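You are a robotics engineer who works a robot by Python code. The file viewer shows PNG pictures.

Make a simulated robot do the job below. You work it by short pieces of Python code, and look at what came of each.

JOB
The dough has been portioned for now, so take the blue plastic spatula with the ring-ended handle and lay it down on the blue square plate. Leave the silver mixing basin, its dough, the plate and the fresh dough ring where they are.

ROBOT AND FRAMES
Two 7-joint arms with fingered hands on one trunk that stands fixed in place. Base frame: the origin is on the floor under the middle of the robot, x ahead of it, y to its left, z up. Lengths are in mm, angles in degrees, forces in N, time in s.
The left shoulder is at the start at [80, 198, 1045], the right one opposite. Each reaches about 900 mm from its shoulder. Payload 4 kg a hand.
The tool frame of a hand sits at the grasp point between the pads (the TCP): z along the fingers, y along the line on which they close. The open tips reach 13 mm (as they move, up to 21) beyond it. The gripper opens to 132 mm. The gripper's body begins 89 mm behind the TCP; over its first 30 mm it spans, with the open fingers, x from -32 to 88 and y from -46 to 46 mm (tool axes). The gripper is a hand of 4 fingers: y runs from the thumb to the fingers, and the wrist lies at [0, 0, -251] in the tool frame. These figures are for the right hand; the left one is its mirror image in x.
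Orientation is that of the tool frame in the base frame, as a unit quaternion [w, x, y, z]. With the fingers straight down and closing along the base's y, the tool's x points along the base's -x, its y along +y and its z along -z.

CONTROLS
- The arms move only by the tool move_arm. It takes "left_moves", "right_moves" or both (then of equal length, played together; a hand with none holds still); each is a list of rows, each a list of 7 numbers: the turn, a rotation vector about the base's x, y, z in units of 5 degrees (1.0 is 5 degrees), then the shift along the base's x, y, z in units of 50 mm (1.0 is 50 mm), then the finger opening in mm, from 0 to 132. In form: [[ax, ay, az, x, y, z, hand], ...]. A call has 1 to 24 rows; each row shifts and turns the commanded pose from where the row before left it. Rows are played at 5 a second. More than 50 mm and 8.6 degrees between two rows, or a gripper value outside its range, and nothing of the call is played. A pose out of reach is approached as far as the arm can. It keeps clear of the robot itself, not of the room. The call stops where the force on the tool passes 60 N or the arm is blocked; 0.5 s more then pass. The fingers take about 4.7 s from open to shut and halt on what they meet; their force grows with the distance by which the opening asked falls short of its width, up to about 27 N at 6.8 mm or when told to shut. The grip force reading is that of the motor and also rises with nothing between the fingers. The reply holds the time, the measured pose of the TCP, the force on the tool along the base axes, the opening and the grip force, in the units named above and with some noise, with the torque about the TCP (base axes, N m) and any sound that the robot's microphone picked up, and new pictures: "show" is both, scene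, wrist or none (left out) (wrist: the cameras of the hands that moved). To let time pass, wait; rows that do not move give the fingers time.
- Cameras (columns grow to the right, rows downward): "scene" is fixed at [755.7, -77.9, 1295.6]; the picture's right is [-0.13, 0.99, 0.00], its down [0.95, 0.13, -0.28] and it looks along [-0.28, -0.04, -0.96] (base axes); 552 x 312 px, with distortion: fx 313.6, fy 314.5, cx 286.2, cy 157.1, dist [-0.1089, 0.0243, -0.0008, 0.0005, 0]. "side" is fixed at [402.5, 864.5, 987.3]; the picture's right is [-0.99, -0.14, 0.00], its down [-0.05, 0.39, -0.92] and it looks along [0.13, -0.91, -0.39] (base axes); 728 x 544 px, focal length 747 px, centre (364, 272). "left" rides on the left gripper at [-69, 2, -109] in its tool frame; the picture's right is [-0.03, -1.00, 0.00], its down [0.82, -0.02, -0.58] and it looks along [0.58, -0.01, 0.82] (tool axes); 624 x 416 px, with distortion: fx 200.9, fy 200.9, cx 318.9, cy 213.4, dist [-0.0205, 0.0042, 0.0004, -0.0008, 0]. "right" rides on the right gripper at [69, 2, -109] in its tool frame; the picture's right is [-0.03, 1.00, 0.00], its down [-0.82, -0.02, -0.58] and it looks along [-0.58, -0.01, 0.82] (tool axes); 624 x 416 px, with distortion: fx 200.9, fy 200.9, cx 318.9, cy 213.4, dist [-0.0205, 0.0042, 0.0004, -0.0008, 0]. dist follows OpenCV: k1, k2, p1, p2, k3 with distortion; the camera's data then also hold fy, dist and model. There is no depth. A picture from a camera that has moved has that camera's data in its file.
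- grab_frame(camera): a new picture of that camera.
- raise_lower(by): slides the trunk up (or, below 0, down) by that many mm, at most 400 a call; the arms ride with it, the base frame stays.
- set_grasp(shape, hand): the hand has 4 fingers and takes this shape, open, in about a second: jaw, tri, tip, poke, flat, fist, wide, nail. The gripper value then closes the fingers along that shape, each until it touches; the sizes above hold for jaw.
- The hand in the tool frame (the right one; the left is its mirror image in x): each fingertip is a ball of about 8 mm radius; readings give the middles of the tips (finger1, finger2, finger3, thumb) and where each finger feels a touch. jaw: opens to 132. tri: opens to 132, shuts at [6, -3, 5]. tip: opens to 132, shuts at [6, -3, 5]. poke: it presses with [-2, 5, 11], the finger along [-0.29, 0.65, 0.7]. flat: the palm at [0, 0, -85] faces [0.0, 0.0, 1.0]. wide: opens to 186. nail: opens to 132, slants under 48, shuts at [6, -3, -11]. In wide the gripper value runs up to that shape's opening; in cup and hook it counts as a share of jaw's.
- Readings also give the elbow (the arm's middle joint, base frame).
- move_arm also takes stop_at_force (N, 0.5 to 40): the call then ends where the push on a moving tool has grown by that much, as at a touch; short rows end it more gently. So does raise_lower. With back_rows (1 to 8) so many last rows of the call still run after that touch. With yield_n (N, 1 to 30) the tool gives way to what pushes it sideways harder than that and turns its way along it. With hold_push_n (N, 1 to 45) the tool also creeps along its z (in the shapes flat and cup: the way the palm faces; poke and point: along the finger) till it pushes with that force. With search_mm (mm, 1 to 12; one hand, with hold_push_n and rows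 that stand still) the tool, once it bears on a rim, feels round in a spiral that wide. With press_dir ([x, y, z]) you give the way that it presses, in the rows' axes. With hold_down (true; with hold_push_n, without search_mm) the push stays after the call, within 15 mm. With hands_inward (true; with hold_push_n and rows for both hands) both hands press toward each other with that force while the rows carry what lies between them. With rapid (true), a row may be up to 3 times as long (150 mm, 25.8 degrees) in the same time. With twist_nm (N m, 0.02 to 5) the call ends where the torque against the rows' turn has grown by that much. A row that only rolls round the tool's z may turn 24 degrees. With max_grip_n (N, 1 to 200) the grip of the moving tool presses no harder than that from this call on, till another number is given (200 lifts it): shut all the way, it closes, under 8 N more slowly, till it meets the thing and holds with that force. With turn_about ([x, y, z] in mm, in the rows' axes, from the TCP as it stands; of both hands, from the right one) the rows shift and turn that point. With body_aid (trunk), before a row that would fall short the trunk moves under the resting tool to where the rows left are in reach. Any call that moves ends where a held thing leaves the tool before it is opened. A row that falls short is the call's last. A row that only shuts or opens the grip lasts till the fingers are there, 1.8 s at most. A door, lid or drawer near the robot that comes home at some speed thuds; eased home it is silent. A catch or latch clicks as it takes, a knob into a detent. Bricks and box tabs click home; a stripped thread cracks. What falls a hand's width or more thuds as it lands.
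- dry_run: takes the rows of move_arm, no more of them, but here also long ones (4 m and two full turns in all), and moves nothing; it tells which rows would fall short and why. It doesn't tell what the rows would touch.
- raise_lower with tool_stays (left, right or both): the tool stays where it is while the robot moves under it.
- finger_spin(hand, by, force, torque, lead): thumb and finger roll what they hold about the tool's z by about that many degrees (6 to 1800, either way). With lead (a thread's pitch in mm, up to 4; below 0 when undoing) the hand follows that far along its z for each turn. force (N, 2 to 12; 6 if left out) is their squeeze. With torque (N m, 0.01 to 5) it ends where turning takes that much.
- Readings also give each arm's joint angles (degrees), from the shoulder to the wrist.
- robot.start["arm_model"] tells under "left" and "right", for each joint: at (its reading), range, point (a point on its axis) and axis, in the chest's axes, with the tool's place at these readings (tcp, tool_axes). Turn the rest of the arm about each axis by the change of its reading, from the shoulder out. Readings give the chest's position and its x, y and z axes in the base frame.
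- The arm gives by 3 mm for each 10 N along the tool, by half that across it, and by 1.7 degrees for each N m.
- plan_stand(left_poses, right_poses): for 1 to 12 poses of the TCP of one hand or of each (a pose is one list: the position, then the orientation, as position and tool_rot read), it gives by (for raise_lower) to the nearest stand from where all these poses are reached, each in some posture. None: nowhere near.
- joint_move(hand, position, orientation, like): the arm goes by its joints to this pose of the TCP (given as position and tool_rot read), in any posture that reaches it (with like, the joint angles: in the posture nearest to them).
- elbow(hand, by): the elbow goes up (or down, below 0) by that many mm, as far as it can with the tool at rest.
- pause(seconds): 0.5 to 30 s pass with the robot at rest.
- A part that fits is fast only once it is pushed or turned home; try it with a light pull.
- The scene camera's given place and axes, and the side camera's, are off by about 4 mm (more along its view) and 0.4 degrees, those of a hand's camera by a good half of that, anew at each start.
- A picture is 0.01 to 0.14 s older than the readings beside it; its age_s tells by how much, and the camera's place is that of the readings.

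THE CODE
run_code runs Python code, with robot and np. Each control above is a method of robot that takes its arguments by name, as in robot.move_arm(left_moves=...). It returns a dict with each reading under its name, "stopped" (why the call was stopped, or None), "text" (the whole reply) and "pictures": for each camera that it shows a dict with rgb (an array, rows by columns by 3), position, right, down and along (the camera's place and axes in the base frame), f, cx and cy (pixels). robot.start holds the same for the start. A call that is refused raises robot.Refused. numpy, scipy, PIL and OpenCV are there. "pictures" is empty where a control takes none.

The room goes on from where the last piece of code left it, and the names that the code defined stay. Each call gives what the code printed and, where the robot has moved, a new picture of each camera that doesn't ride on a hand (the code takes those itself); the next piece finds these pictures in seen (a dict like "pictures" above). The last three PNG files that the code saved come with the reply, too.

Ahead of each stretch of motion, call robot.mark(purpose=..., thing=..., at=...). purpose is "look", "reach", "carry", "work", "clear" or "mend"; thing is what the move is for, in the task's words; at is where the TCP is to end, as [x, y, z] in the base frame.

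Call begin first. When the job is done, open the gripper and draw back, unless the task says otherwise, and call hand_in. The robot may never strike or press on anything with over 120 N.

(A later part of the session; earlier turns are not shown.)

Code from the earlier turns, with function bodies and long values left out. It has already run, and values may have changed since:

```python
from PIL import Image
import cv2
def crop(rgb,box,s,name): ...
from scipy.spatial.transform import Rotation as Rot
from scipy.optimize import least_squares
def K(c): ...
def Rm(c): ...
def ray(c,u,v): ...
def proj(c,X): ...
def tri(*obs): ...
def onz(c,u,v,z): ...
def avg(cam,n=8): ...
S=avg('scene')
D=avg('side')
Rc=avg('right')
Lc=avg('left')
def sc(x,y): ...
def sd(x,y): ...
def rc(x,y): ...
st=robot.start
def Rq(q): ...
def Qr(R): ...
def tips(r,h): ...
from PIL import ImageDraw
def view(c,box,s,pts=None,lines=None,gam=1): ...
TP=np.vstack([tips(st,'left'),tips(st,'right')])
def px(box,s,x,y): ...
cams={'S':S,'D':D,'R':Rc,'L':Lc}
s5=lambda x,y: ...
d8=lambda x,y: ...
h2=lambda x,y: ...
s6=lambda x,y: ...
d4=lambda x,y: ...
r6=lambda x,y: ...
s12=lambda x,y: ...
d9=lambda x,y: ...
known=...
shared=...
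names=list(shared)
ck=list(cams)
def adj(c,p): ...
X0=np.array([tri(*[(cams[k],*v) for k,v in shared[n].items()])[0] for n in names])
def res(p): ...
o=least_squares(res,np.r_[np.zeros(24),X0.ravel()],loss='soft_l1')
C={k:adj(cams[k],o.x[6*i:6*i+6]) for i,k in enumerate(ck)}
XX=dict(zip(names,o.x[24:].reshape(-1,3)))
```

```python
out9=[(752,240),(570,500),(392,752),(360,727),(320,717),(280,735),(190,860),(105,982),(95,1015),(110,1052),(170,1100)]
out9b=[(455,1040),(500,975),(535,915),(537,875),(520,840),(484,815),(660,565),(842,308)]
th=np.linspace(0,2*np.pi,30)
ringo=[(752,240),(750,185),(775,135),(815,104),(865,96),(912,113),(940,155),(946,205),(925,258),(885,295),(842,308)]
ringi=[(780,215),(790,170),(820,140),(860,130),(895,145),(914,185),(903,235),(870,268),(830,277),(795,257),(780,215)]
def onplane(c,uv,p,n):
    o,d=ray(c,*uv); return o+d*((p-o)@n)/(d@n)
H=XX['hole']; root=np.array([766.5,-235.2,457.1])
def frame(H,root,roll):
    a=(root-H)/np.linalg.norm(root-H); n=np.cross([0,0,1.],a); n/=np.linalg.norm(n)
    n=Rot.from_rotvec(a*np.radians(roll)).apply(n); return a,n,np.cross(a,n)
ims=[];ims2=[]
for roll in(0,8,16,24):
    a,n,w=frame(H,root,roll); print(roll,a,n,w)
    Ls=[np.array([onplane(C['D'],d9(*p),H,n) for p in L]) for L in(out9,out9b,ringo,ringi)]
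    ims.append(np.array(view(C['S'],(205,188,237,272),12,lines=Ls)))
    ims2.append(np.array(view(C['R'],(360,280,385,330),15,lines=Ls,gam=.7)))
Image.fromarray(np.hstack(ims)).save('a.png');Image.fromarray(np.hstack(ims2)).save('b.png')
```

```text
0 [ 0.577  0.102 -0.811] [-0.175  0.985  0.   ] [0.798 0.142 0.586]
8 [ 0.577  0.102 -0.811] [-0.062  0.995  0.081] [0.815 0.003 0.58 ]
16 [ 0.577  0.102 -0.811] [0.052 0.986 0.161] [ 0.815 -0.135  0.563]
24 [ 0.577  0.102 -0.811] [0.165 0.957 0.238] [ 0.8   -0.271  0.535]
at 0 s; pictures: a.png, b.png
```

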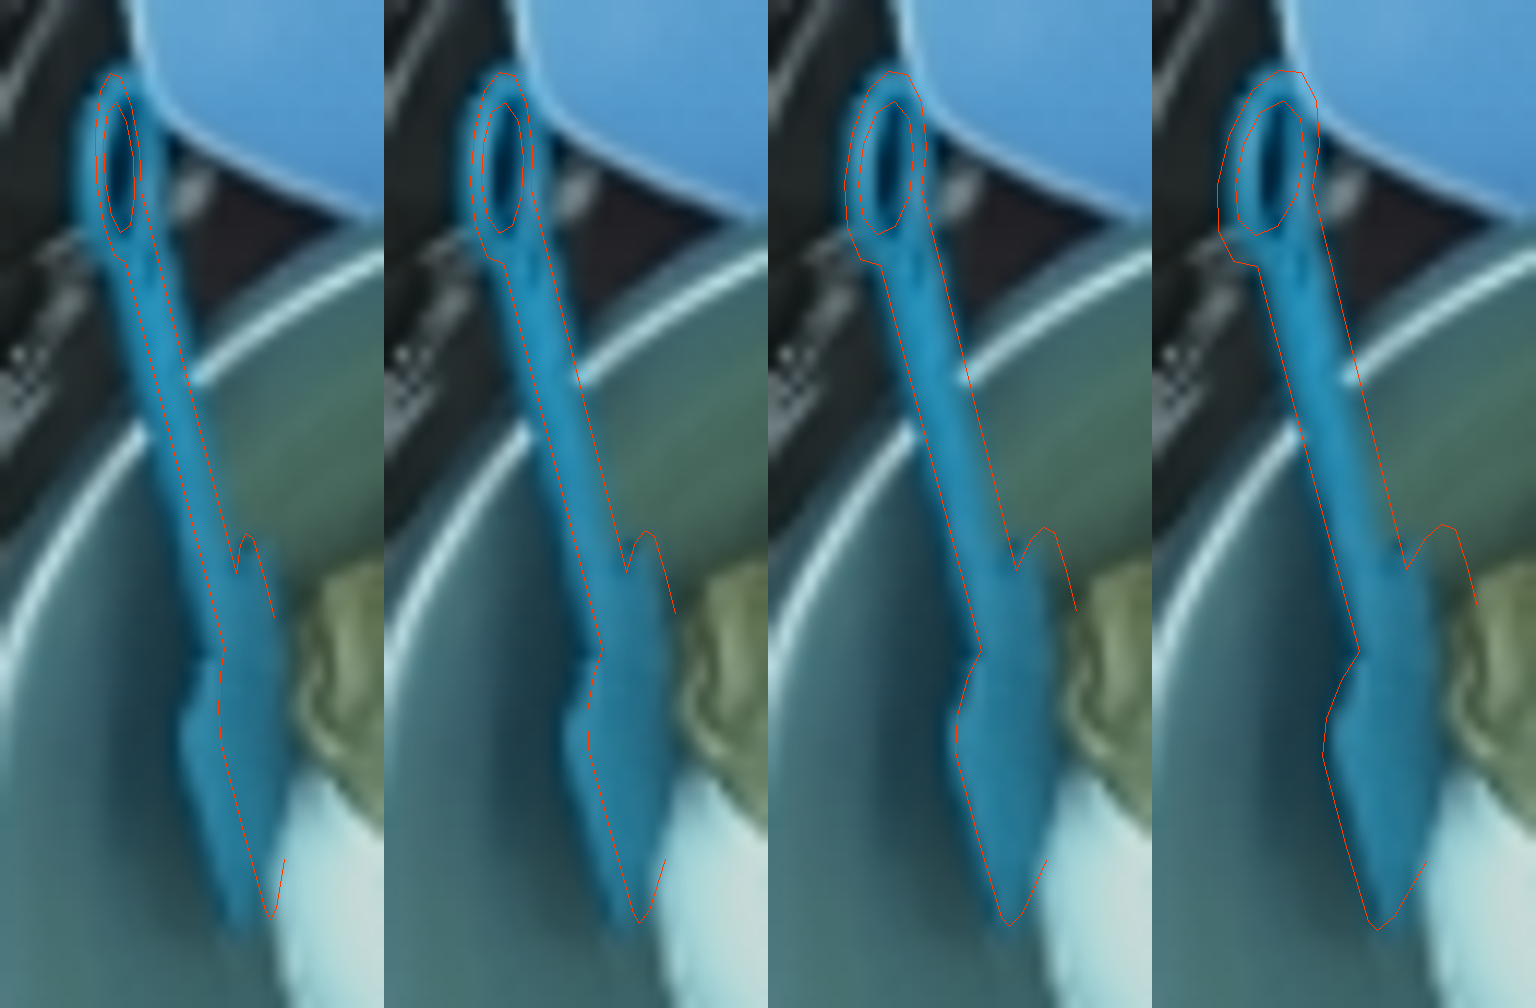

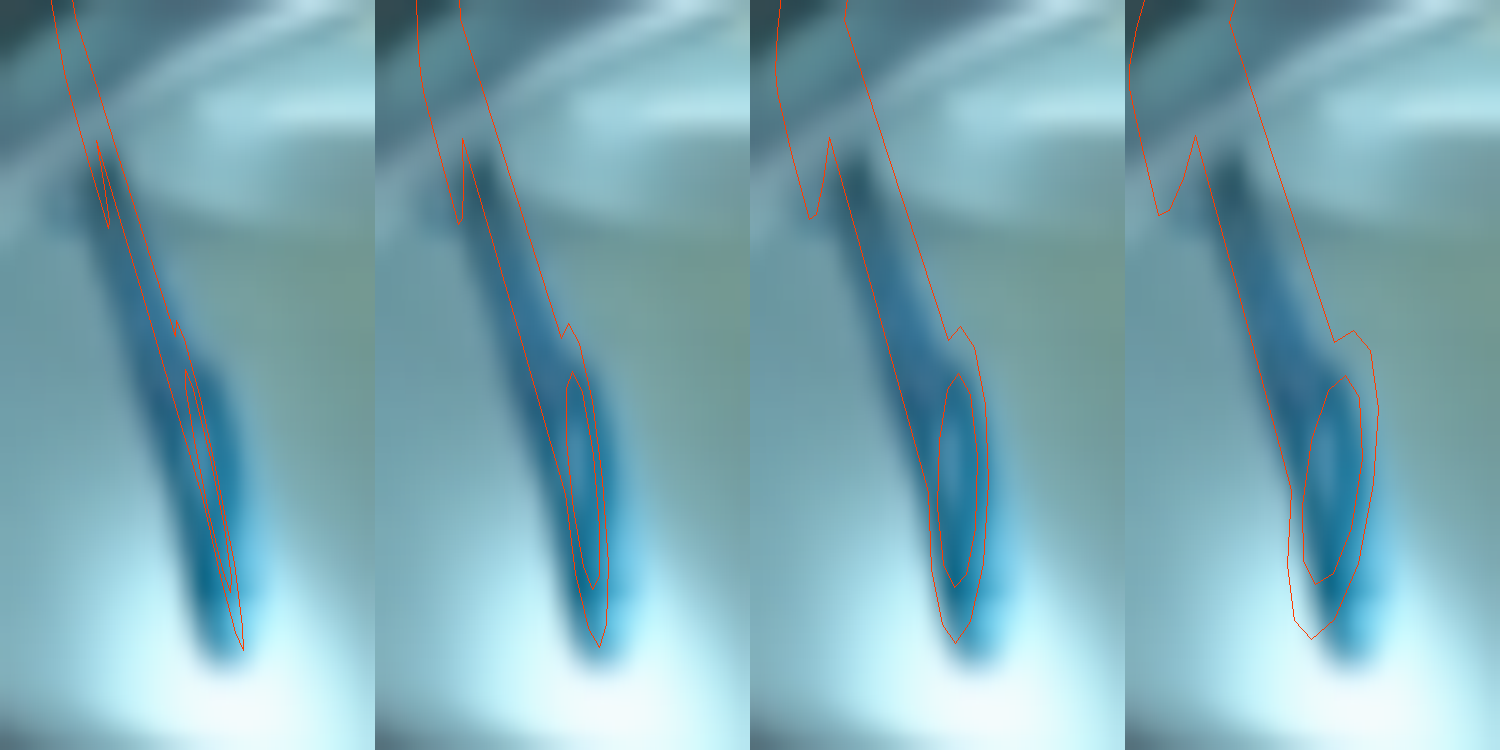

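```python
root=onplane(C['D'],d9(437,783),np.array([0,-238.5,0]),np.array([0,1.,0]));print(root)
a,n,w=frame(H,root,8.5);print(a,n,w)
Ls=[np.array([onplane(C['D'],d9(*p),H,n) for p in L]) for L in(out9,out9b,ringo,ringi)]
for L in Ls: print(np.round((L-H)@np.array([a,w]).T,1).tolist())
# basin outer rim
bS=[(480,549),(330,577),(690,600),(790,715),(840,900),(810,1080),(112,950),(160,740),(150,1120)]
bD=[(48,470),(100,375),(250,300),(500,256),(780,315),(840,410),(790,500),(600,595),(350,620),(130,575)]
def circ(p,t): return np.c_[p[0]+p[3]*np.cos(t),p[1]+p[3]*np.sin(t),np.full(len(t),p[2])]
def rb(p):
    r=[]
    for c,f,B in((C['S'],s6,bS),(C['D'],d4,bD)):
        for b in B: r.append(np.linalg.norm(onz(c,*f(*b),p[2])[:2]-p[:2])-p[3])
    return r
ob=least_squares(rb,[800,-140,480,150]);print(ob.x,ob.fun);BAS=ob.x
pS=[(283,152),(370,112),(480,102),(600,120),(718,175),(748,260),(757,370),(738,480),(683,590),(330,577),(228,525),(211,430),(217,320),(245,220)]
PR=np.array([onz(C['S'],*s6(*p),390) for p in pS]);print(PR)
pR=[(125,225),(330,120),(550,83),(815,157),(65,460),(118,660),(350,705),(550,688)]
print(np.array([onz(C['R'],*r6(*p),390) for p in pR]))
print('table near edge',onz(C['S'],*s6(745,216),363),onz(C['S'],416,151,363),onz(C['D'],415,402,363),onz(C['D'],418,540,363))
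print('table right edge',onz(C['R'],*r6(125,680),363),onz(C['R'],*r6(95,1045),363))
t=np.linspace(0,2*np.pi,60)
view(C['D'],(80,200,460,420),4,lines=[circ(BAS,t),PR]+Ls).save('a.png')
view(C['R'],(325,125,475,345),5,lines=[circ(BAS,t),PR]+Ls).save('b.png')
print('bag top',tri((C['S'],115,155),(C['D'],369,225)),tri((C['S'],97,211),(C['D'],293,220)))
print('stick top',tri((C['S'],130.5,145),(C['D'],407,291.5)))
```

```text
[ 767.229 -238.5    455.598]
[ 0.576  0.078 -0.814] [-0.013  0.996  0.086] [ 0.817 -0.039  0.575]
[[16.2, 10.4], [78.6, 10.2], [141.3, 10.2], [140.9, 17.7], [144.0, 24.8], [151.8, 29.0], [184.0, 29.4], [215.6, 29.4], [222.6, 27.4], [227.3, 21.0], [228.3, 6.5]]
[[182.8, -30.8], [166.2, -30.5], [151.7, -29.2], [144.7, -25.1], [140.8, -18.7], [140.9, -10.6], [78.7, -10.2], [16.7, -9.9]]
[[16.2, 10.4], [7.8, 16.4], [-2.8, 17.9], [-12.0, 15.2], [-18.9, 8.7], [-21.5, 0.2], [-18.1, -8.3], [-11.1, -14.3], [-0.5, -16.8], [9.8, -14.8], [16.7, -9.9]]
[[9.1, 8.9], [1.0, 12.1], [-7.0, 10.8], [-13.1, 6.0], [-14.7, -0.7], [-10.6, -7.6], [-1.6, -11.2], [7.3, -9.8], [13.2, -4.9], [14.0, 2.3], [9.1, 8.9]]
[ 807.692 -133.653  489.218  153.71 ] [-5.244 -2.974  1.4   -0.952 -3.378 -1.264 -2.8   -3.741  2.266 -6.926
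 -1.05   3.996  9.359 -0.926 -2.667  2.777  9.718  4.53  -2.124]
[[ 462.064 -294.392  390.   ]
 [ 434.857 -253.828  390.   ]
 [ 422.102 -198.573  390.   ]
 [ 423.752 -136.126  390.   ]
 [ 445.211  -72.729  390.   ]
 [ 487.737  -52.464  390.   ]
 [ 543.142  -41.534  390.   ]
 [ 598.664  -44.383  390.   ]
 [ 654.896  -64.196  390.   ]
 [ 671.467 -233.014  390.   ]
 [ 653.554 -286.564  390.   ]
 [ 608.672 -303.559  390.   ]
 [ 553.518 -311.123  390.   ]
 [ 500.368 -306.924  390.   ]]
[[ 462.546 -294.042  390.   ]
 [ 429.847 -231.469  390.   ]
 [ 419.969 -165.05   390.   ]
 [ 444.793  -73.793  390.   ]
 [ 552.964 -312.011  390.   ]
 [ 652.236 -287.826  390.   ]
 [ 680.867 -186.211  390.   ]
 [ 673.377 -101.561  390.   ]]
table near edge [456.219 -56.102 363.   ] [426.504 298.552 363.   ] [456.664 -99.132 363.   ] [432.306 188.61  363.   ]
table right edge [ 688.342 -280.27   363.   ] [ 981.608 -283.514  363.   ]
bag top (array([ 588.677, -580.545,  470.834]), [0.5, 0.5]) (array([ 749.469, -588.065,  472.265]), [1.6, 1.6])
stick top (array([ 511.085, -641.589,  296.866]), [1.2, 1.2])
at 0 s; pictures: a.png, b.png
```

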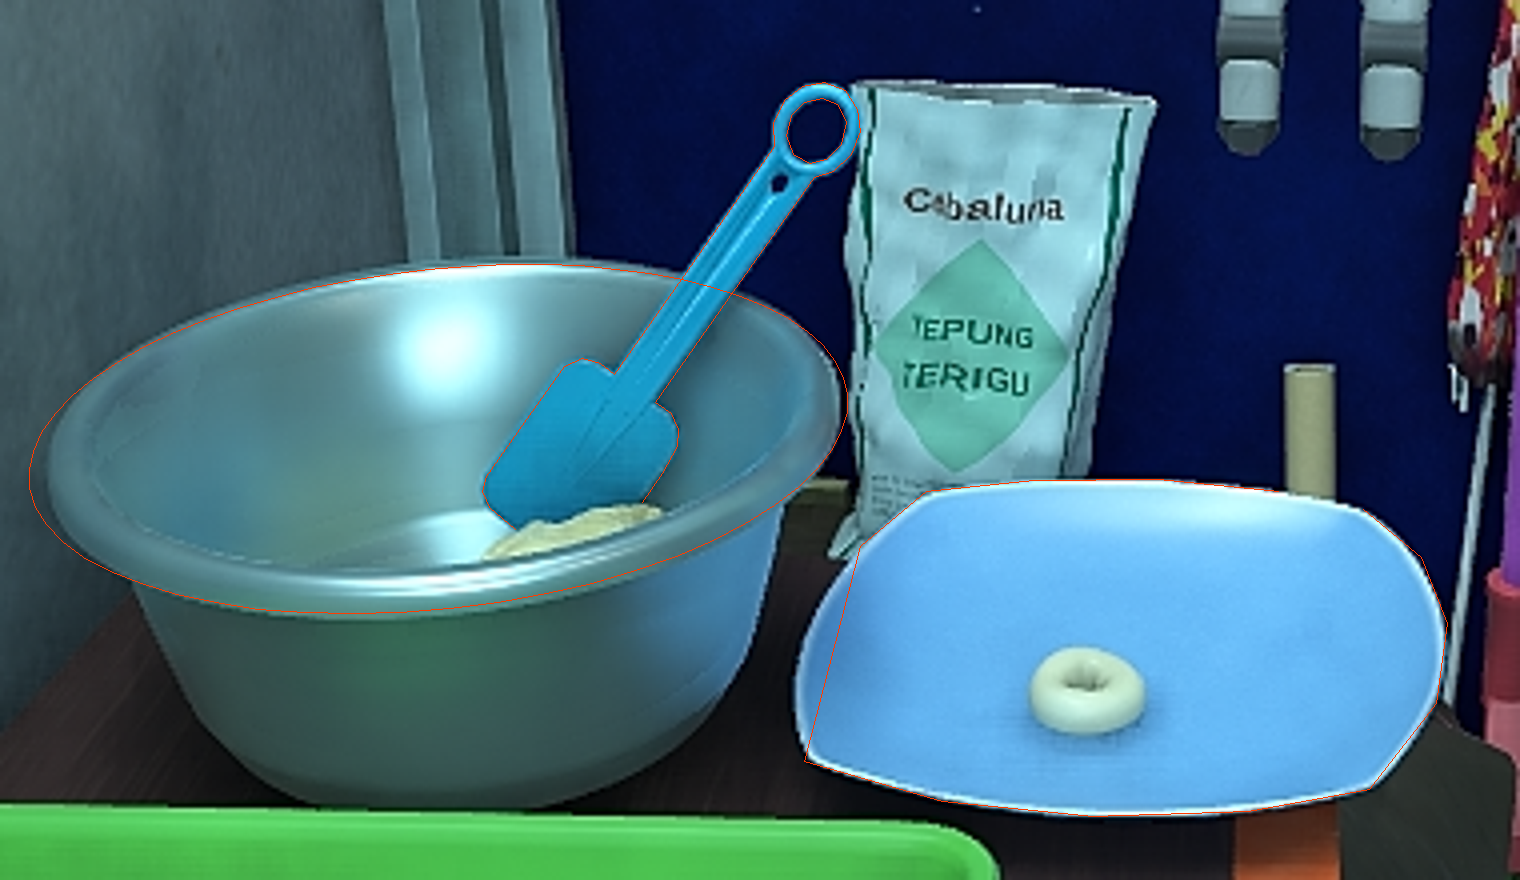

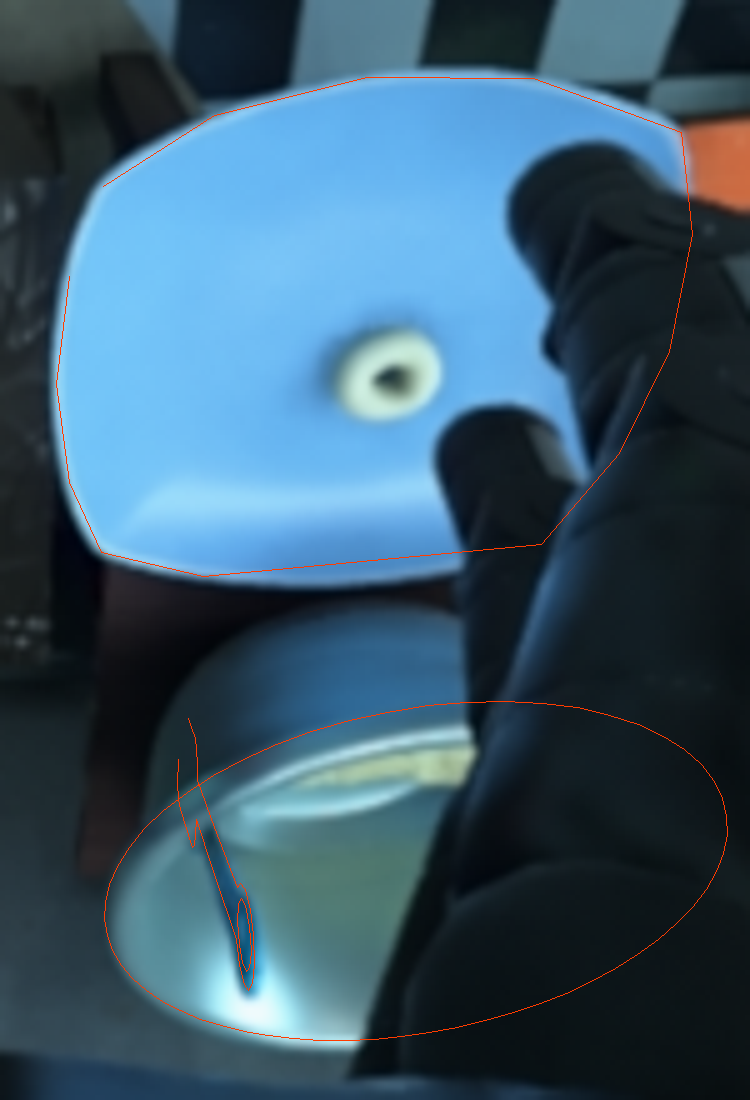

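```python
AM=st['arm_model']; CH=np.array(st['chest position']); CA=np.array(st['chest axes']).T
def fk(h,q,dz=0,allp=False):
    m=AM[h]; R=np.eye(3); t=np.zeros(3); pts=[]
    for i in range(7):
        p=np.array(m['point'][i]); pts.append(R@p+t)
        Ri=Rot.from_rotvec(np.array(m['axis'][i])*np.radians(q[i]-m['at'][i])).as_matrix()
        t=t+R@(p-Ri@p); R=R@Ri
    o=CH+[0,0,dz]; p=CA@(R@np.array(m['tcp'])+t)+o; Rt=CA@R@np.array(m['tool_axes']).T
    return (p,Rt,np.array(pts)@CA.T+o) if allp else (p,Rt)
def ik(h,p,R,q0,dz=0):
    rg=np.array(AM[h]['range']); q0=np.clip(q0,rg[:,0]+.01,rg[:,1]-.01)
    def f(q):
        a,b=fk(h,q,dz); return np.r_[a-p,300*Rot.from_matrix(b@R.T).as_rotvec(),.01*(q-q0)]
    o=least_squares(f,q0,bounds=(rg[:,0],rg[:,1])); return o.x,np.linalg.norm(o.fun[:6])
def graspR(tilt,roll=0):
    R=np.array([a,w,-n]).T
    return R@Rot.from_euler('XY',[roll,tilt],degrees=True).as_matrix()
G=H+42*a
for tilt in(10,15,20,25):
    R=graspR(tilt); p=G-1*R[:,2]
    print(tilt,p,R[:,2],'wrist',p-251*R[:,2], robot.plan_stand(left_poses=[list(map(float,p))+Qr(R)])['text'])
    for dz in(-200,-250,-300,-350,-400):
        q,e=ik('left',p,R,np.array([-20,50,20,30,0,80,0.]),dz); print('   ',dz,np.round(q),round(e,1))
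print('flap',tri((C['S'],197,133),(C['R'],*h2(662,199))),tri((C['S'],197,133),(C['R'],*h2(580,203))))
print('phone',tri((C['S'],*s6(45,332)),(C['R'],*h2(560,327))))
view(C['S'],(110,110,240,220),8,gam=.5).save('a.png');view(C['R'],(210,80,390,220),6,gam=.6).save('b.png');view(C['D'],(380,330,500,544),5,gam=.5).save('c.png')
```

```text
10 [ 709.986 -245.258  536.488] [ 0.113 -0.968 -0.226] wrist [681.567  -2.404 593.193] by: None
    -200 [ -19.   68.  -12.   19. -117.   69.  115.] 28.3
    -250 [ -19.   72.  -12.   19. -120.   72.  118.] 14.7
    -300 [ -18.   77.  -12.   19. -122.   75.  122.] 3.9
    -350 [ -18.   79.    1.    2. -122.   75.  120.] 0.0
    -400 [ -18.   72.   17.    2. -127.   78.  129.] 0.0
15 [ 709.937 -245.284  536.556] [ 0.162 -0.942 -0.294] wrist [669.263  -8.817 610.246] by: None
    -200 [ -20.   69.  -12.   19. -120.   66.  119.] 16.4
    -250 [ -19.   74.  -12.   19. -123.   69.  123.] 3.3
    -300 [ -19.   68.   12.    2. -125.   71.  124.] 0.0
    -350 [ -19.   64.   24.    2. -130.   73.  131.] 0.0
    -400 [ -19.   65.   29.    2. -133.   76.  137.] 0.0
20 [ 709.889 -245.316  536.621] [ 0.21  -0.909 -0.359] wrist [657.27  -17.037 626.736] by: None
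    -200 [ -20.   71.  -12.   19. -124.   63.  124.] 5.3
    -250 [ -20.   64.   13.    2. -126.   65.  126.] 0.0
    -300 [ -20.   58.   27.    2. -132.   68.  134.] 0.0
    -350 [ -20.   58.   33.    2. -136.   71.  139.] 0.0
    -400 [ -20.   61.   36.    2. -140.   74.  143.] 0.0
25 [ 709.843 -245.356  536.684] [ 0.256 -0.87  -0.422] wrist [645.679 -27.    642.537] by: -400.0
    -200 [ -22.   67.    6.    2. -125.   58.  125.] 0.0
    -250 [ -22.   55.   27.    2. -134.   62.  136.] 0.0
    -300 [ -22.   53.   35.    2. -139.   66.  141.] 0.0
    -350 [ -22.   54.   40.    2. -143.   70.  146.] 0.0
    -400 [-22.  58.  41.   2.  74. -73.  10.] 0.0
flap (array([ 402.74 , -365.748,  318.582]), [62.6, 62.6]) (array([ 387.222, -442.345,  168.724]), [23.3, 23.3])
phone (array([ 532.67 , -463.124,  204.611]), [0.6, 0.6])
at 0 s; pictures: scene, side, a.png, b.png, c.png
```

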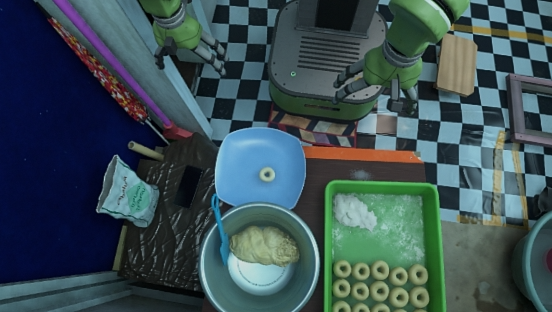

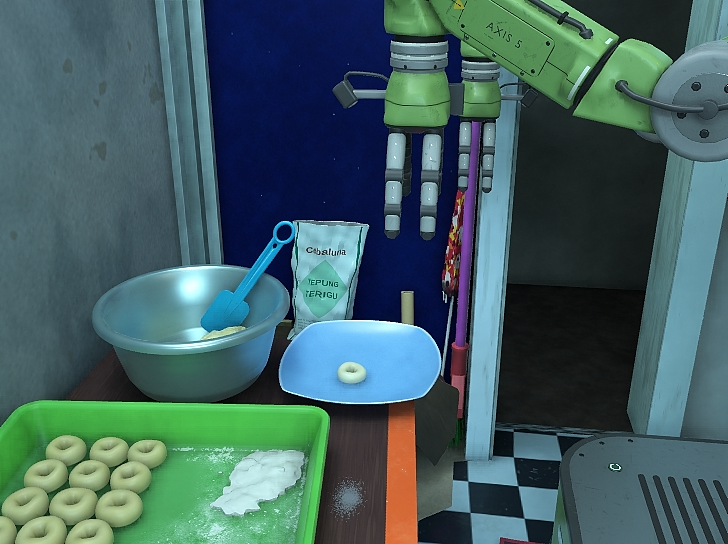

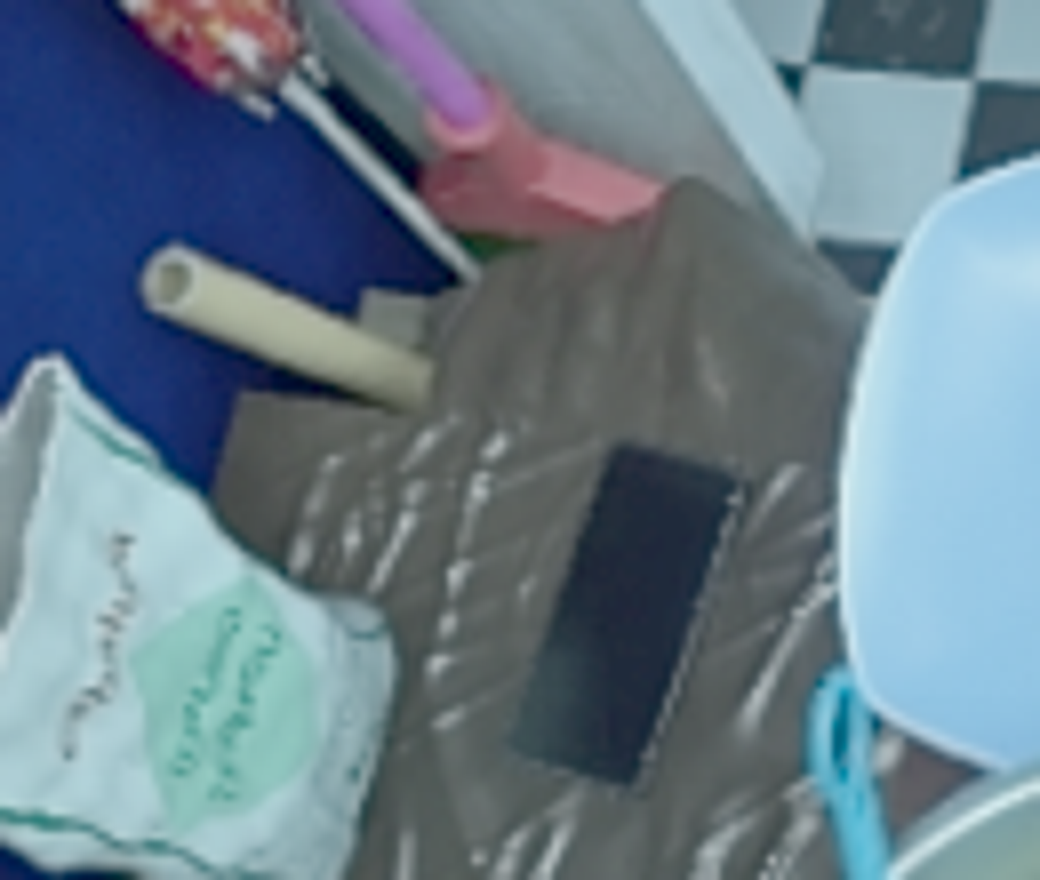

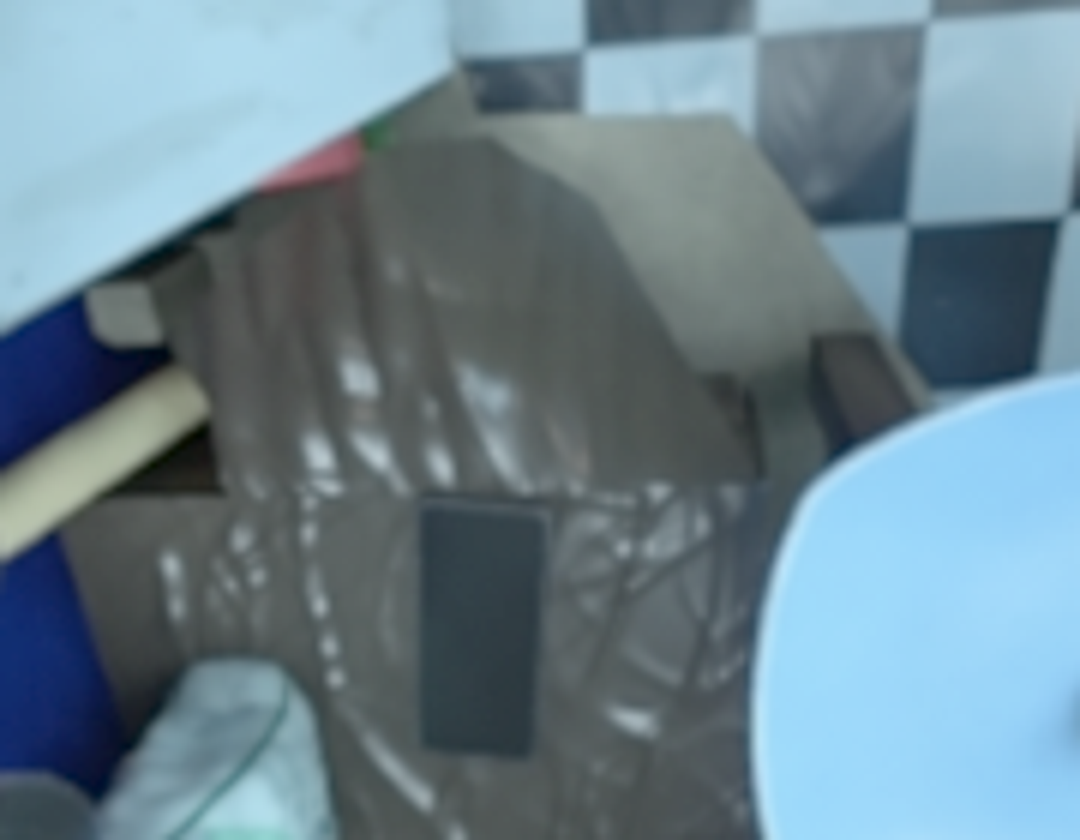

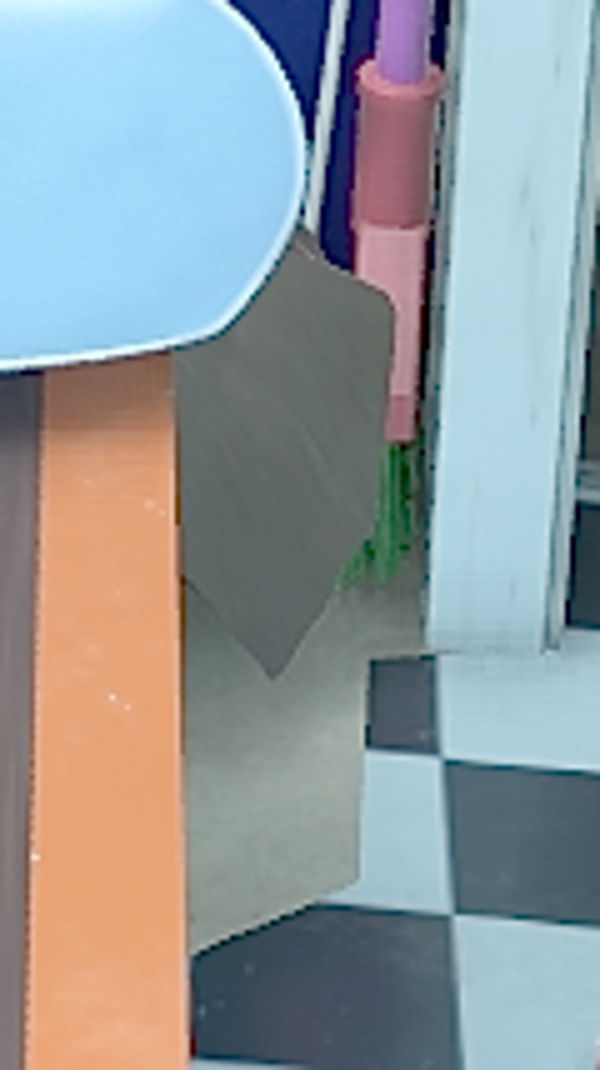

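```python
def row(p0,R0,p1,R1,op):
    return [float(x) for x in np.r_[np.degrees(Rot.from_matrix(R1@R0.T).as_rotvec())/5,(np.array(p1)-p0)/50,op]]
p0=np.array(st['left_position']);R0=Rq(st['left_tool_rot'])
for tilt,roll in((15,0),(20,0),(20,-4),(25,0)):
  for d in(280,340):
    R=graspR(tilt,roll); p=G-1*R[:,2]+[0,0,d]
    wr=p-251*R[:,2]
    print(tilt,roll,d,np.round(R[:,2],2),round(np.linalg.norm(wr-[80,198,1045])),robot.plan_stand(left_poses=[list(map(float,p))+Qr(R)])['text'],'|',robot.dry_run(left_moves=[row(p0,R0,p,R,132)])['text'])
    print('   ',ik('left',p,R,np.array([-20,50,20,30,80,-70,0.]),0))
# how far the controller lets the wrist go in the present wrist branch
Rf=Rot.from_euler('y',-30,degrees=True).as_matrix()@R0
for dist in(620,630,636,642,646,650):
    u=np.array([.93,-.33,-.17]);u/=np.linalg.norm(u); p=np.array([80,198,1045])+dist*u+251*Rf[:,2]
    print(dist,robot.dry_run(left_moves=[row(p0,R0,p,Rf,132)])['text'], ik('left',p,Rf,np.array([-20,50,20,30,130,70,-100.]),0))
```

```text
15 0 280 [ 0.16 -0.94 -0.29] 643 by: None | left hand would fall short: row 1 (row 1: joint 5 at its end (1 is at the shoulder); short by 177.0 mm and 57.0 degrees; another posture of the arm reaches the last pose; with body_aid the robot looks for a place from which the rows are in reach)
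left fingertips at the last pose, as now bent (base frame): [[761.0, -258.0, 872.0], [781.0, -246.0, 845.0], [660.0, -240.0, 760.0], [640.0, -252.0, 787.0]]
    (array([-19.256,  65.778,   0.878,  20.384,  92.214, -72.275, -10.847]), np.float64(0.008336897853382272))
15 0 340 [ 0.16 -0.94 -0.29] 632 by: None | left hand would fall short: row 1 (row 1: joint 5 at its end (1 is at the shoulder); short by 175.0 mm and 54.0 degrees; another posture of the arm reaches the last pose; with body_aid the robot looks for a place from which the rows are in reach)
left fingertips at the last pose, as now bent (base frame): [[761.0, -258.0, 932.0], [781.0, -246.0, 905.0], [660.0, -240.0, 820.0], [640.0, -252.0, 847.0]]
    (array([-19.255,  60.331,  13.467,  23.177,  88.947, -76.531,   1.07 ]), np.float64(0.0018490722207004317))
20 0 280 [ 0.21 -0.91 -0.36] 631 by: None | left hand would fall short: row 1 (row 1: joint 5 at its end (1 is at the shoulder); short by 162.0 mm and 50.0 degrees; another posture of the arm reaches the last pose; with body_aid the robot looks for a place from which the rows are in reach)
left fingertips at the last pose, as now bent (base frame): [[761.0, -259.0, 871.0], [781.0, -244.0, 845.0], [660.0, -239.0, 760.0], [640.0, -254.0, 786.0]]
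    (array([-20.347,  56.159,  12.999,  24.221,  83.238, -71.27 ,  -1.5  ]), np.float64(0.001441207539772834))
20 0 340 [ 0.21 -0.91 -0.36] 621 by: None | left hand would fall short: row 1 (row 1: joint 5 at its end (1 is at the shoulder); short by 159.0 mm and 47.0 degrees; another posture of the arm reaches the last pose; with body_aid the robot looks for a place from which the rows are in reach)
left fingertips at the last pose, as now bent (base frame): [[761.0, -259.0, 931.0], [781.0, -244.0, 905.0], [660.0, -239.0, 820.0], [640.0, -254.0, 846.0]]
    (array([-20.347,  55.298,  20.447,  25.557,  81.187, -75.911,   7.953]), np.float64(0.0004220915064040986))
20 -4 280 [ 0.26 -0.91 -0.32] 621 by: -100.0 | left hand would fall short: row 1 (row 1: joint 5 at its end (1 is at the shoulder); short by 161.0 mm and 50.0 degrees; another posture of the arm reaches the last pose; with body_aid the robot looks for a place from which the rows are in reach)
left fingertips at the last pose, as now bent (base frame): [[762.0, -254.0, 872.0], [780.0, -239.0, 845.0], [660.0, -244.0, 759.0], [641.0, -259.0, 786.0]]
    (array([-20.788,  49.329,  17.786,  28.578,  82.143, -67.719,   0.583]), np.float64(0.00018331483881717955))
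20 -4 340 [ 0.26 -0.91 -0.32] 610 by: -100.0 | left hand would fall short: row 1 (row 1: joint 5 at its end (1 is at the shoulder); short by 157.0 mm and 47.0 degrees; another posture of the arm reaches the last pose; with body_aid the robot looks for a place from which the rows are in reach)
left fingertips at the last pose, as now bent (base frame): [[762.0, -254.0, 932.0], [780.0, -239.0, 905.0], [660.0, -244.0, 819.0], [641.0, -259.0, 846.0]]
    (array([-20.788,  49.077,  24.466,  29.899,  79.63 , -72.241,   9.991]), np.float64(0.0006745656271986403))
25 0 280 [ 0.26 -0.87 -0.42] 621 by: -100.0 | left hand would fall short: row 1 (row 1: joint 5 at its end (1 is at the shoulder); short by 150.0 mm and 46.0 degrees; another posture of the arm reaches the last pose; with body_aid the robot looks for a place from which the rows are in reach)
left fingertips at the last pose, as now bent (base frame): [[762.0, -261.0, 870.0], [781.0, -243.0, 845.0], [660.0, -237.0, 760.0], [641.0, -255.0, 785.0]]
    (array([-21.608,  51.283,  19.56 ,  26.706,  75.024, -70.702,   5.9  ]), np.float64(0.00032158798897428405))
25 0 340 [ 0.26 -0.87 -0.42] 612 by: 0.0 | left hand would fall short: row 1 (row 1: joint 5 at its end (1 is at the shoulder); short by 141.0 mm and 41.0 degrees; another posture of the arm reaches the last pose; with body_aid the robot looks for a place from which the rows are in reach)
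left fingertips at the last pose, as now bent (base frame): [[762.0, -261.0, 930.0], [781.0, -243.0, 905.0], [660.0, -237.0, 820.0], [641.0, -255.0, 845.0]]
    (array([-21.608,  52.175,  25.322,  27.177,  73.752, -75.872,  14.175]), np.float64(0.0008646646173536388))
620 every row is in reach
left fingertips at the last pose, as now bent (base frame): [[799.0, 69.0, 728.0], [768.0, 69.0, 710.0], [768.0, -79.0, 710.0], [799.0, -79.0, 728.0]] (array([-19.495,  52.479,  19.872,  27.077, 145.434,  84.426, -94.036]), np.float64(0.00038731779930499717))
630 every row is in reach
left fingertips at the last pose, as now bent (base frame): [[808.0, 65.0, 726.0], [777.0, 65.0, 708.0], [777.0, -83.0, 708.0], [808.0, -83.0, 726.0]] (array([-19.496,  58.159,  14.363,  23.94 , 146.605,  80.746, -92.106]), np.float64(0.0013172133326966192))
636 every row is in reach
left fingertips at the last pose, as now bent (base frame): [[814.0, 63.0, 725.0], [783.0, 63.0, 707.0], [783.0, -85.0, 707.0], [814.0, -85.0, 725.0]] (array([-19.496,  62.447,   9.918,  21.96 , 147.389,  78.117, -90.738]), np.float64(0.002686369622436669))
642 every row is in reach
left fingertips at the last pose, as now bent (base frame): [[820.0, 61.0, 724.0], [788.0, 61.0, 706.0], [788.0, -87.0, 706.0], [820.0, -87.0, 724.0]] (array([-19.496,  68.219,   3.471,  19.949, 148.306,  74.84 , -89.04 ]), np.float64(0.006200615266647887))
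646 every row is in reach
left fingertips at the last pose, as now bent (base frame): [[823.0, 60.0, 723.0], [792.0, 60.0, 705.0], [792.0, -88.0, 705.0], [823.0, -88.0, 723.0]] (array([-19.497,  74.788,  -4.614,  18.76 , 149.152,  71.567, -87.346]), np.float64(0.019525332033279497))
650 every row is in reach
left fingertips at the last pose, as now bent (base frame): [[827.0, 59.0, 723.0], [796.0, 59.0, 705.0], [796.0, -89.0, 705.0], [827.0, -89.0, 723.0]] (array([-19.484,  80.19 , -12.025,  18.818, 149.835,  68.903, -86.044]), np.float64(2.4792551466205466))
at 0 s; pictures: scene, side
```

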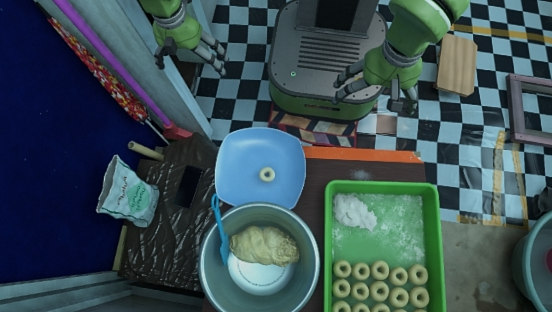

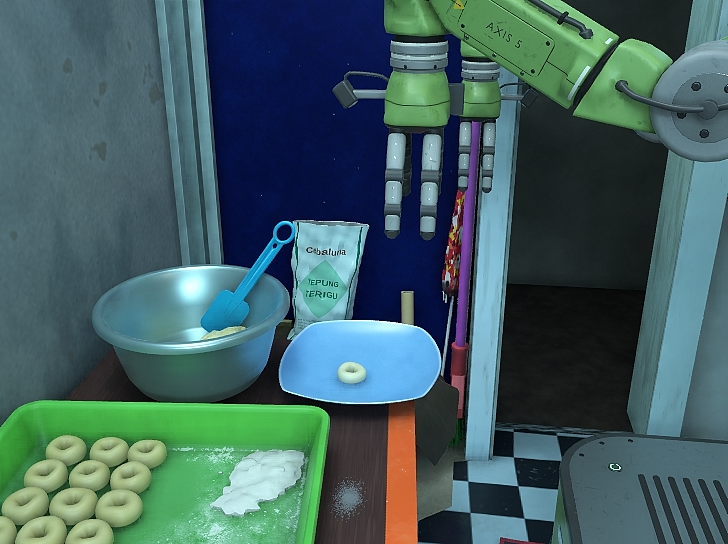

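```python
TILT=17; RG=graspR(TILT); q0=np.array(st['left_joint angles'])
for pe in([600,-150,720],[640,-140,740],[660,-120,760],[680,-120,740],[680,-100,760],[670,-130,800]):
    pe=np.array(pe,float); q,e=ik('left',pe,RG,np.array([-15,20,40,35,70,-70,0.]),0)
    ps=np.array([fk('left',q0+(q-q0)*t)[0] for t in np.linspace(0,1,21)]); u=(pe-p0)/np.linalg.norm(pe-p0)
    tt=np.clip((ps-p0)@u,0,np.linalg.norm(pe-p0)); dev=np.linalg.norm(ps-p0-np.outer(tt,u),axis=1)
    print(pe,np.round(q),round(e,1),'dev',dev.max().round(),'zmin',ps[:,2].min().round(),'far',ps[dev.argmax()].round(),'wrist',np.linalg.norm(pe-251*RG[:,2]-[80,198,1045]).round())
    for dz in(-170,-340):
        q,e=ik('left',pe,RG,q,dz);print('     ',np.round(q),round(e,1))
qg,e=ik('left',G,RG,q,-340);print(qg,e,fk('left',qg,-340,True)[2])
ap=np.array([.7,-.71,0]);ap/=np.linalg.norm(ap);dn=np.array([0,0,-1.])
RP=np.array([ap,np.cross(dn,ap),dn]).T@Rot.from_euler('Y',TILT,degrees=True).as_matrix()
from scipy.spatial.transform import Slerp
sl=Slerp([0,1],Rot.from_matrix([RG,RP]));q=qg
print(np.degrees(Rot.from_matrix(RP@RG.T).magnitude()))
for t in np.linspace(0,1,6):
    q,e=ik('left',(G+[-20,-10,160])*(1-t)+t*np.array([488,-161,392]),sl(t).as_matrix(),q,-340);print(np.round(q),round(e,1),fk('left',q,-340,True)[2][3].round())
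```

```text
[ 600. -150.  720.] [-13.   8.  45.  42.  91. -82.  -0.] 0.0 dev 337.0 zmin 720.0 far [751. 140. 898.] wrist 546.0
      [-13.  10.  62.  45.  90. -94.  25.] 0.0
      [ -13.   29.   69.   36.   93. -104.   44.] 0.0
[ 640. -140.  740.] [-11.  19.  40.  35.  92. -84.  -1.] 0.0 dev 334.0 zmin 723.0 far [771. 143. 903.] wrist 571.0
      [-11.  22.  57.  37.  92. -95.  23.] 0.0
      [ -11.   42.   60.   28.   94. -104.   40.] 0.0
[ 660. -120.  760.] [ -9.  24.  39.  32.  94. -87.  -0.] 0.0 dev 327.0 zmin 723.0 far [781. 151. 914.] wrist 579.0
      [ -9.  28.  55.  33.  94. -97.  23.] 0.0
      [  -9.   50.   55.   23.   96. -105.   39.] 0.0
[ 680. -120.  740.] [ -9.  33.  30.  27.  95. -85.  -7.] 0.0 dev 320.0 zmin 721.0 far [772. 180. 867.] wrist 604.0
      [ -9.  33.  48.  30.  94. -95.  18.] 0.0
      [  -9.   53.   50.   22.   96. -103.   34.] 0.0
[ 680. -100.  760.] [ -7.  30.  35.  28.  96. -89.  -3.] 0.0 dev 318.0 zmin 723.0 far [772. 187. 886.] wrist 595.0
      [ -7.  34.  50.  29.  96. -99.  21.] 0.0
      [  -7.   56.   50.   20.   98. -106.   36.] 0.0
[ 670. -130.  800.] [-10.  27.  41.  31.  93. -88.   4.] 0.0 dev 325.0 zmin 725.0 far [765. 174. 918.] wrist 577.0
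      [-10.  35.  53.  29.  93. -98.  26.] 0.0
      [ -10.   62.   49.   19.   95. -105.   39.] 0.0
[-19.746  58.005  19.609  19.508  86.18  -75.211   1.881] 0.0037973243681871335 [[ 79.79  197.624 804.501]
 [ 79.74  197.584 704.401]
 [213.722 149.475 615.469]
 [375.362  91.431 614.624]
 [470.729  57.218 590.951]
 [664.463 -12.469 616.752]
 [677.152 -77.551 594.318]]
124.04859612784072
[-21.  64.  33.  17.  82. -84.  22.] 0.0 [371.  84. 685.]
[ -21.   59.   35.   19.   85. -101.    9.] 0.0 [368.  87. 668.]
[ -23.   52.   41.   24.   83. -115.   -2.] 0.0 [354.  82. 642.]
[ -27.   40.   48.   32.   78. -128.  -13.] 0.0 [327.  72. 603.]
[ -33.   26.   52.   45.   69. -136.  -25.] 0.0 [285.  65. 551.]
[ -41.   12.   49.   64.   54. -137.  -42.] 0.0 [230.  69. 489.]
at 0 s; pictures: none, as the robot has not moved
```

```python
from scipy.optimize import minimize
PRE=G-45*RG[:,2]
def pathinfo(q,N=13):
    F=[fk('left',q0+(q-q0)*t) for t in np.linspace(0,1,N)]; ps=np.array([f[0] for f in F]); Rs=Rot.from_matrix([f[1] for f in F])
    pe=ps[-1]; L=np.linalg.norm(pe-p0);u=(pe-p0)/L
    dev=np.linalg.norm(ps-p0-np.outer(np.clip((ps-p0)@u,0,L),u),axis=1).max()
    return ps,Rs,dev,np.linalg.norm(np.diff(ps,axis=0),axis=1).sum(),(Rs[1:]*Rs[:-1].inv()).magnitude().sum(),np.linalg.norm(pe-PRE),(Rot.from_matrix(RG)*Rs[-1].inv()).magnitude()
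def cost(q):
    ps,Rs,dev,l1,r1,l2,r2=pathinfo(q)
    return l1+l2+150*(r1+r2)+.1*max(0,715-ps[:,2].min())**2+.1*max(0,dev-130)**2
bd=[(-50,20),(-40,60),(0,88),(10,100),(-100,145),(-90,-30),(-150,150)]
o=minimize(cost,[-25,-5,65,25,100,-35,-40],bounds=bd,method='L-BFGS-B',options={'maxiter':60})
q1=o.x; ps,Rs,dev,l1,r1,l2,r2=pathinfo(q1)
print(q1,dev,l1,np.degrees(r1),l2,np.degrees(r2));print(ps.round()); P1,R1=fk('left',q1);print(R1)
q=q1
for dz in(-85,-170,-255,-340):
    q,e=ik('left',P1,R1,q,dz);print(np.round(q),round(e,1))
```

```text
[ -5.349 -25.115  88.     10.    145.    -30.    -78.04 ] 139.78160865503483 435.4733820967619 121.2253278965392 327.42498037826437 60.081497053208956
[[453.  63. 728.]
 [481. 109. 711.]
 [514. 147. 701.]
 [550. 175. 695.]
 [588. 192. 693.]
 [624. 199. 693.]
 [656. 196. 695.]
 [683. 184. 698.]
 [702. 166. 703.]
 [713. 142. 709.]
 [714. 117. 717.]
 [705.  91. 725.]
 [686.  66. 734.]]
[[ 0.258  0.288  0.922]
 [ 0.53   0.756 -0.384]
 [-0.808  0.588  0.042]]
[ -5. -34.  95.  26. 110. -21. -45.] 0.0
[ -5. -34.  95.  43.  64. -24.   5.] 0.0
[ -5. -28.  95.  51.  44. -36.  33.] 0.0
[ -5. -16.  95.  53.  39. -50.  48.] 0.0
at 0 s; pictures: none, as the robot has not moved
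```

```python
for g0 in([-35,-10,75,10,140,-30,-80],[-45,-20,88,10,130,-35,-70]):
    o=minimize(cost,g0,bounds=bd,method='SLSQP',options={'maxiter':60})
    ps,Rs,dev,l1,r1,l2,r2=pathinfo(o.x); print(o.x.round(),o.fun,dev,l1,np.degrees(r1),l2,np.degrees(r2),ps[-1].round())
from scipy.interpolate import PchipInterpolator
def rows_from(poses,ops): return [row(*poses[i],*poses[i+1],ops[i]) for i in range(len(poses)-1)]
qe,_=ik('left',np.array([665,-150,690.]),RG,np.array([-10,20,40,20,92,-80,0.]),0);print(qe)
KQ=np.array([q0,[-21,-20,90,28,130,100,-115],[-20,-18,85,14,142,40,-95],[-16,-10,75,12,125,-20,-58],qe])
qi=PchipInterpolator(np.linspace(0,1,5),KQ)
for N in(18,22):
    poses=[(p0,R0)]+[fk('left',qi(t)) for t in np.linspace(0,1,N+1)[1:]]
    rw=rows_from(poses+[(np.array([488,-161,730.]),RP)],[132]*(N+1))
    print(robot.dry_run(left_moves=rw)['text'])
print(np.array([np.r_[p,R[:,2]] for p,R in poses]).round(2)); print(np.linalg.norm(np.array(rw)[:,:3],axis=1)*5)
```

```text
[ -5. -25.  88.  10. 145. -30. -78.] 1296.7576630108776 139.78182801011744 435.4738469508314 121.2260234566814 327.4253266853084 60.08088201622125 [686.  66. 734.]
[ -5. -25.  88.  10. 145. -30. -78.] 1296.757662903777 139.78180412542537 435.47293246080403 121.22572851045851 327.42299341948035 60.080895113909904 [686.  66. 734.]
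[-11.899  33.007  28.121  19.802  95.339 -77.289 -17.224]
left hand would fall short: row 12 (row 12: joint 5 at its end (1 is at the shoulder); short by 18.0 mm and 5.0 degrees; another posture of the arm reaches the last pose; with body_aid the robot looks for a place from which the rows are in reach)
left fingertips at the last pose, as now bent (base frame): [[424.0, -201.0, 720.0], [448.0, -225.0, 731.0], [554.0, -121.0, 731.0], [529.0, -97.0, 720.0]]
every row is in reach
left fingertips at the last pose, as now bent (base frame): [[424.0, -201.0, 721.0], [448.0, -225.0, 731.0], [553.0, -121.0, 731.0], [529.0, -97.0, 721.0]]
[[ 453.9    62.1   726.7     0.      0.     -1.  ]
 [ 465.4    78.28  708.71    0.03    0.08   -1.  ]
 [ 482.14   89.65  690.76    0.08    0.14   -0.99]
 [ 502.11   97.07  674.04    0.14    0.18   -0.97]
 [ 524.25  100.91  658.95    0.22    0.21   -0.95]
 [ 547.67  101.77  646.11    0.3     0.22   -0.93]
 [ 571.18  100.02  635.42    0.39    0.21   -0.89]
 [ 591.69   94.9   623.36    0.48    0.19   -0.86]
 [ 609.77   87.36  611.69    0.55    0.15   -0.82]
 [ 626.91   78.24  603.62    0.63    0.11   -0.77]
 [ 644.61   67.71  602.61    0.7     0.05   -0.71]
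 [ 663.87   55.27  612.26    0.78   -0.     -0.62]
 [ 683.29   42.17  631.74    0.85   -0.07   -0.51]
 [ 699.46   28.14  655.54    0.91   -0.14   -0.4 ]
 [ 710.08   10.81  679.89    0.93   -0.23   -0.28]
 [ 713.76  -10.73  700.88    0.93   -0.33   -0.17]
 [ 710.12  -35.89  715.32    0.89   -0.45   -0.1 ]
 [ 700.56  -63.22  722.1     0.82   -0.57   -0.05]
 [ 691.21  -91.43  723.99    0.72   -0.69   -0.03]
 [ 682.89 -117.57  720.97    0.6    -0.8    -0.05]
 [ 675.72 -138.22  713.41    0.46   -0.88   -0.1 ]
 [ 669.82 -150.02  702.49    0.32   -0.93   -0.19]
 [ 665.   -150.    690.      0.18   -0.93   -0.32]]
[  5.577   5.285   5.21    5.348   5.627   5.886   5.723   5.724   5.981
   6.577   7.574   8.411   8.668   8.719   8.675   8.66    8.774   9.155
   9.534   9.913  10.346  10.876 124.049]
at 0 s; pictures: scene, side
```

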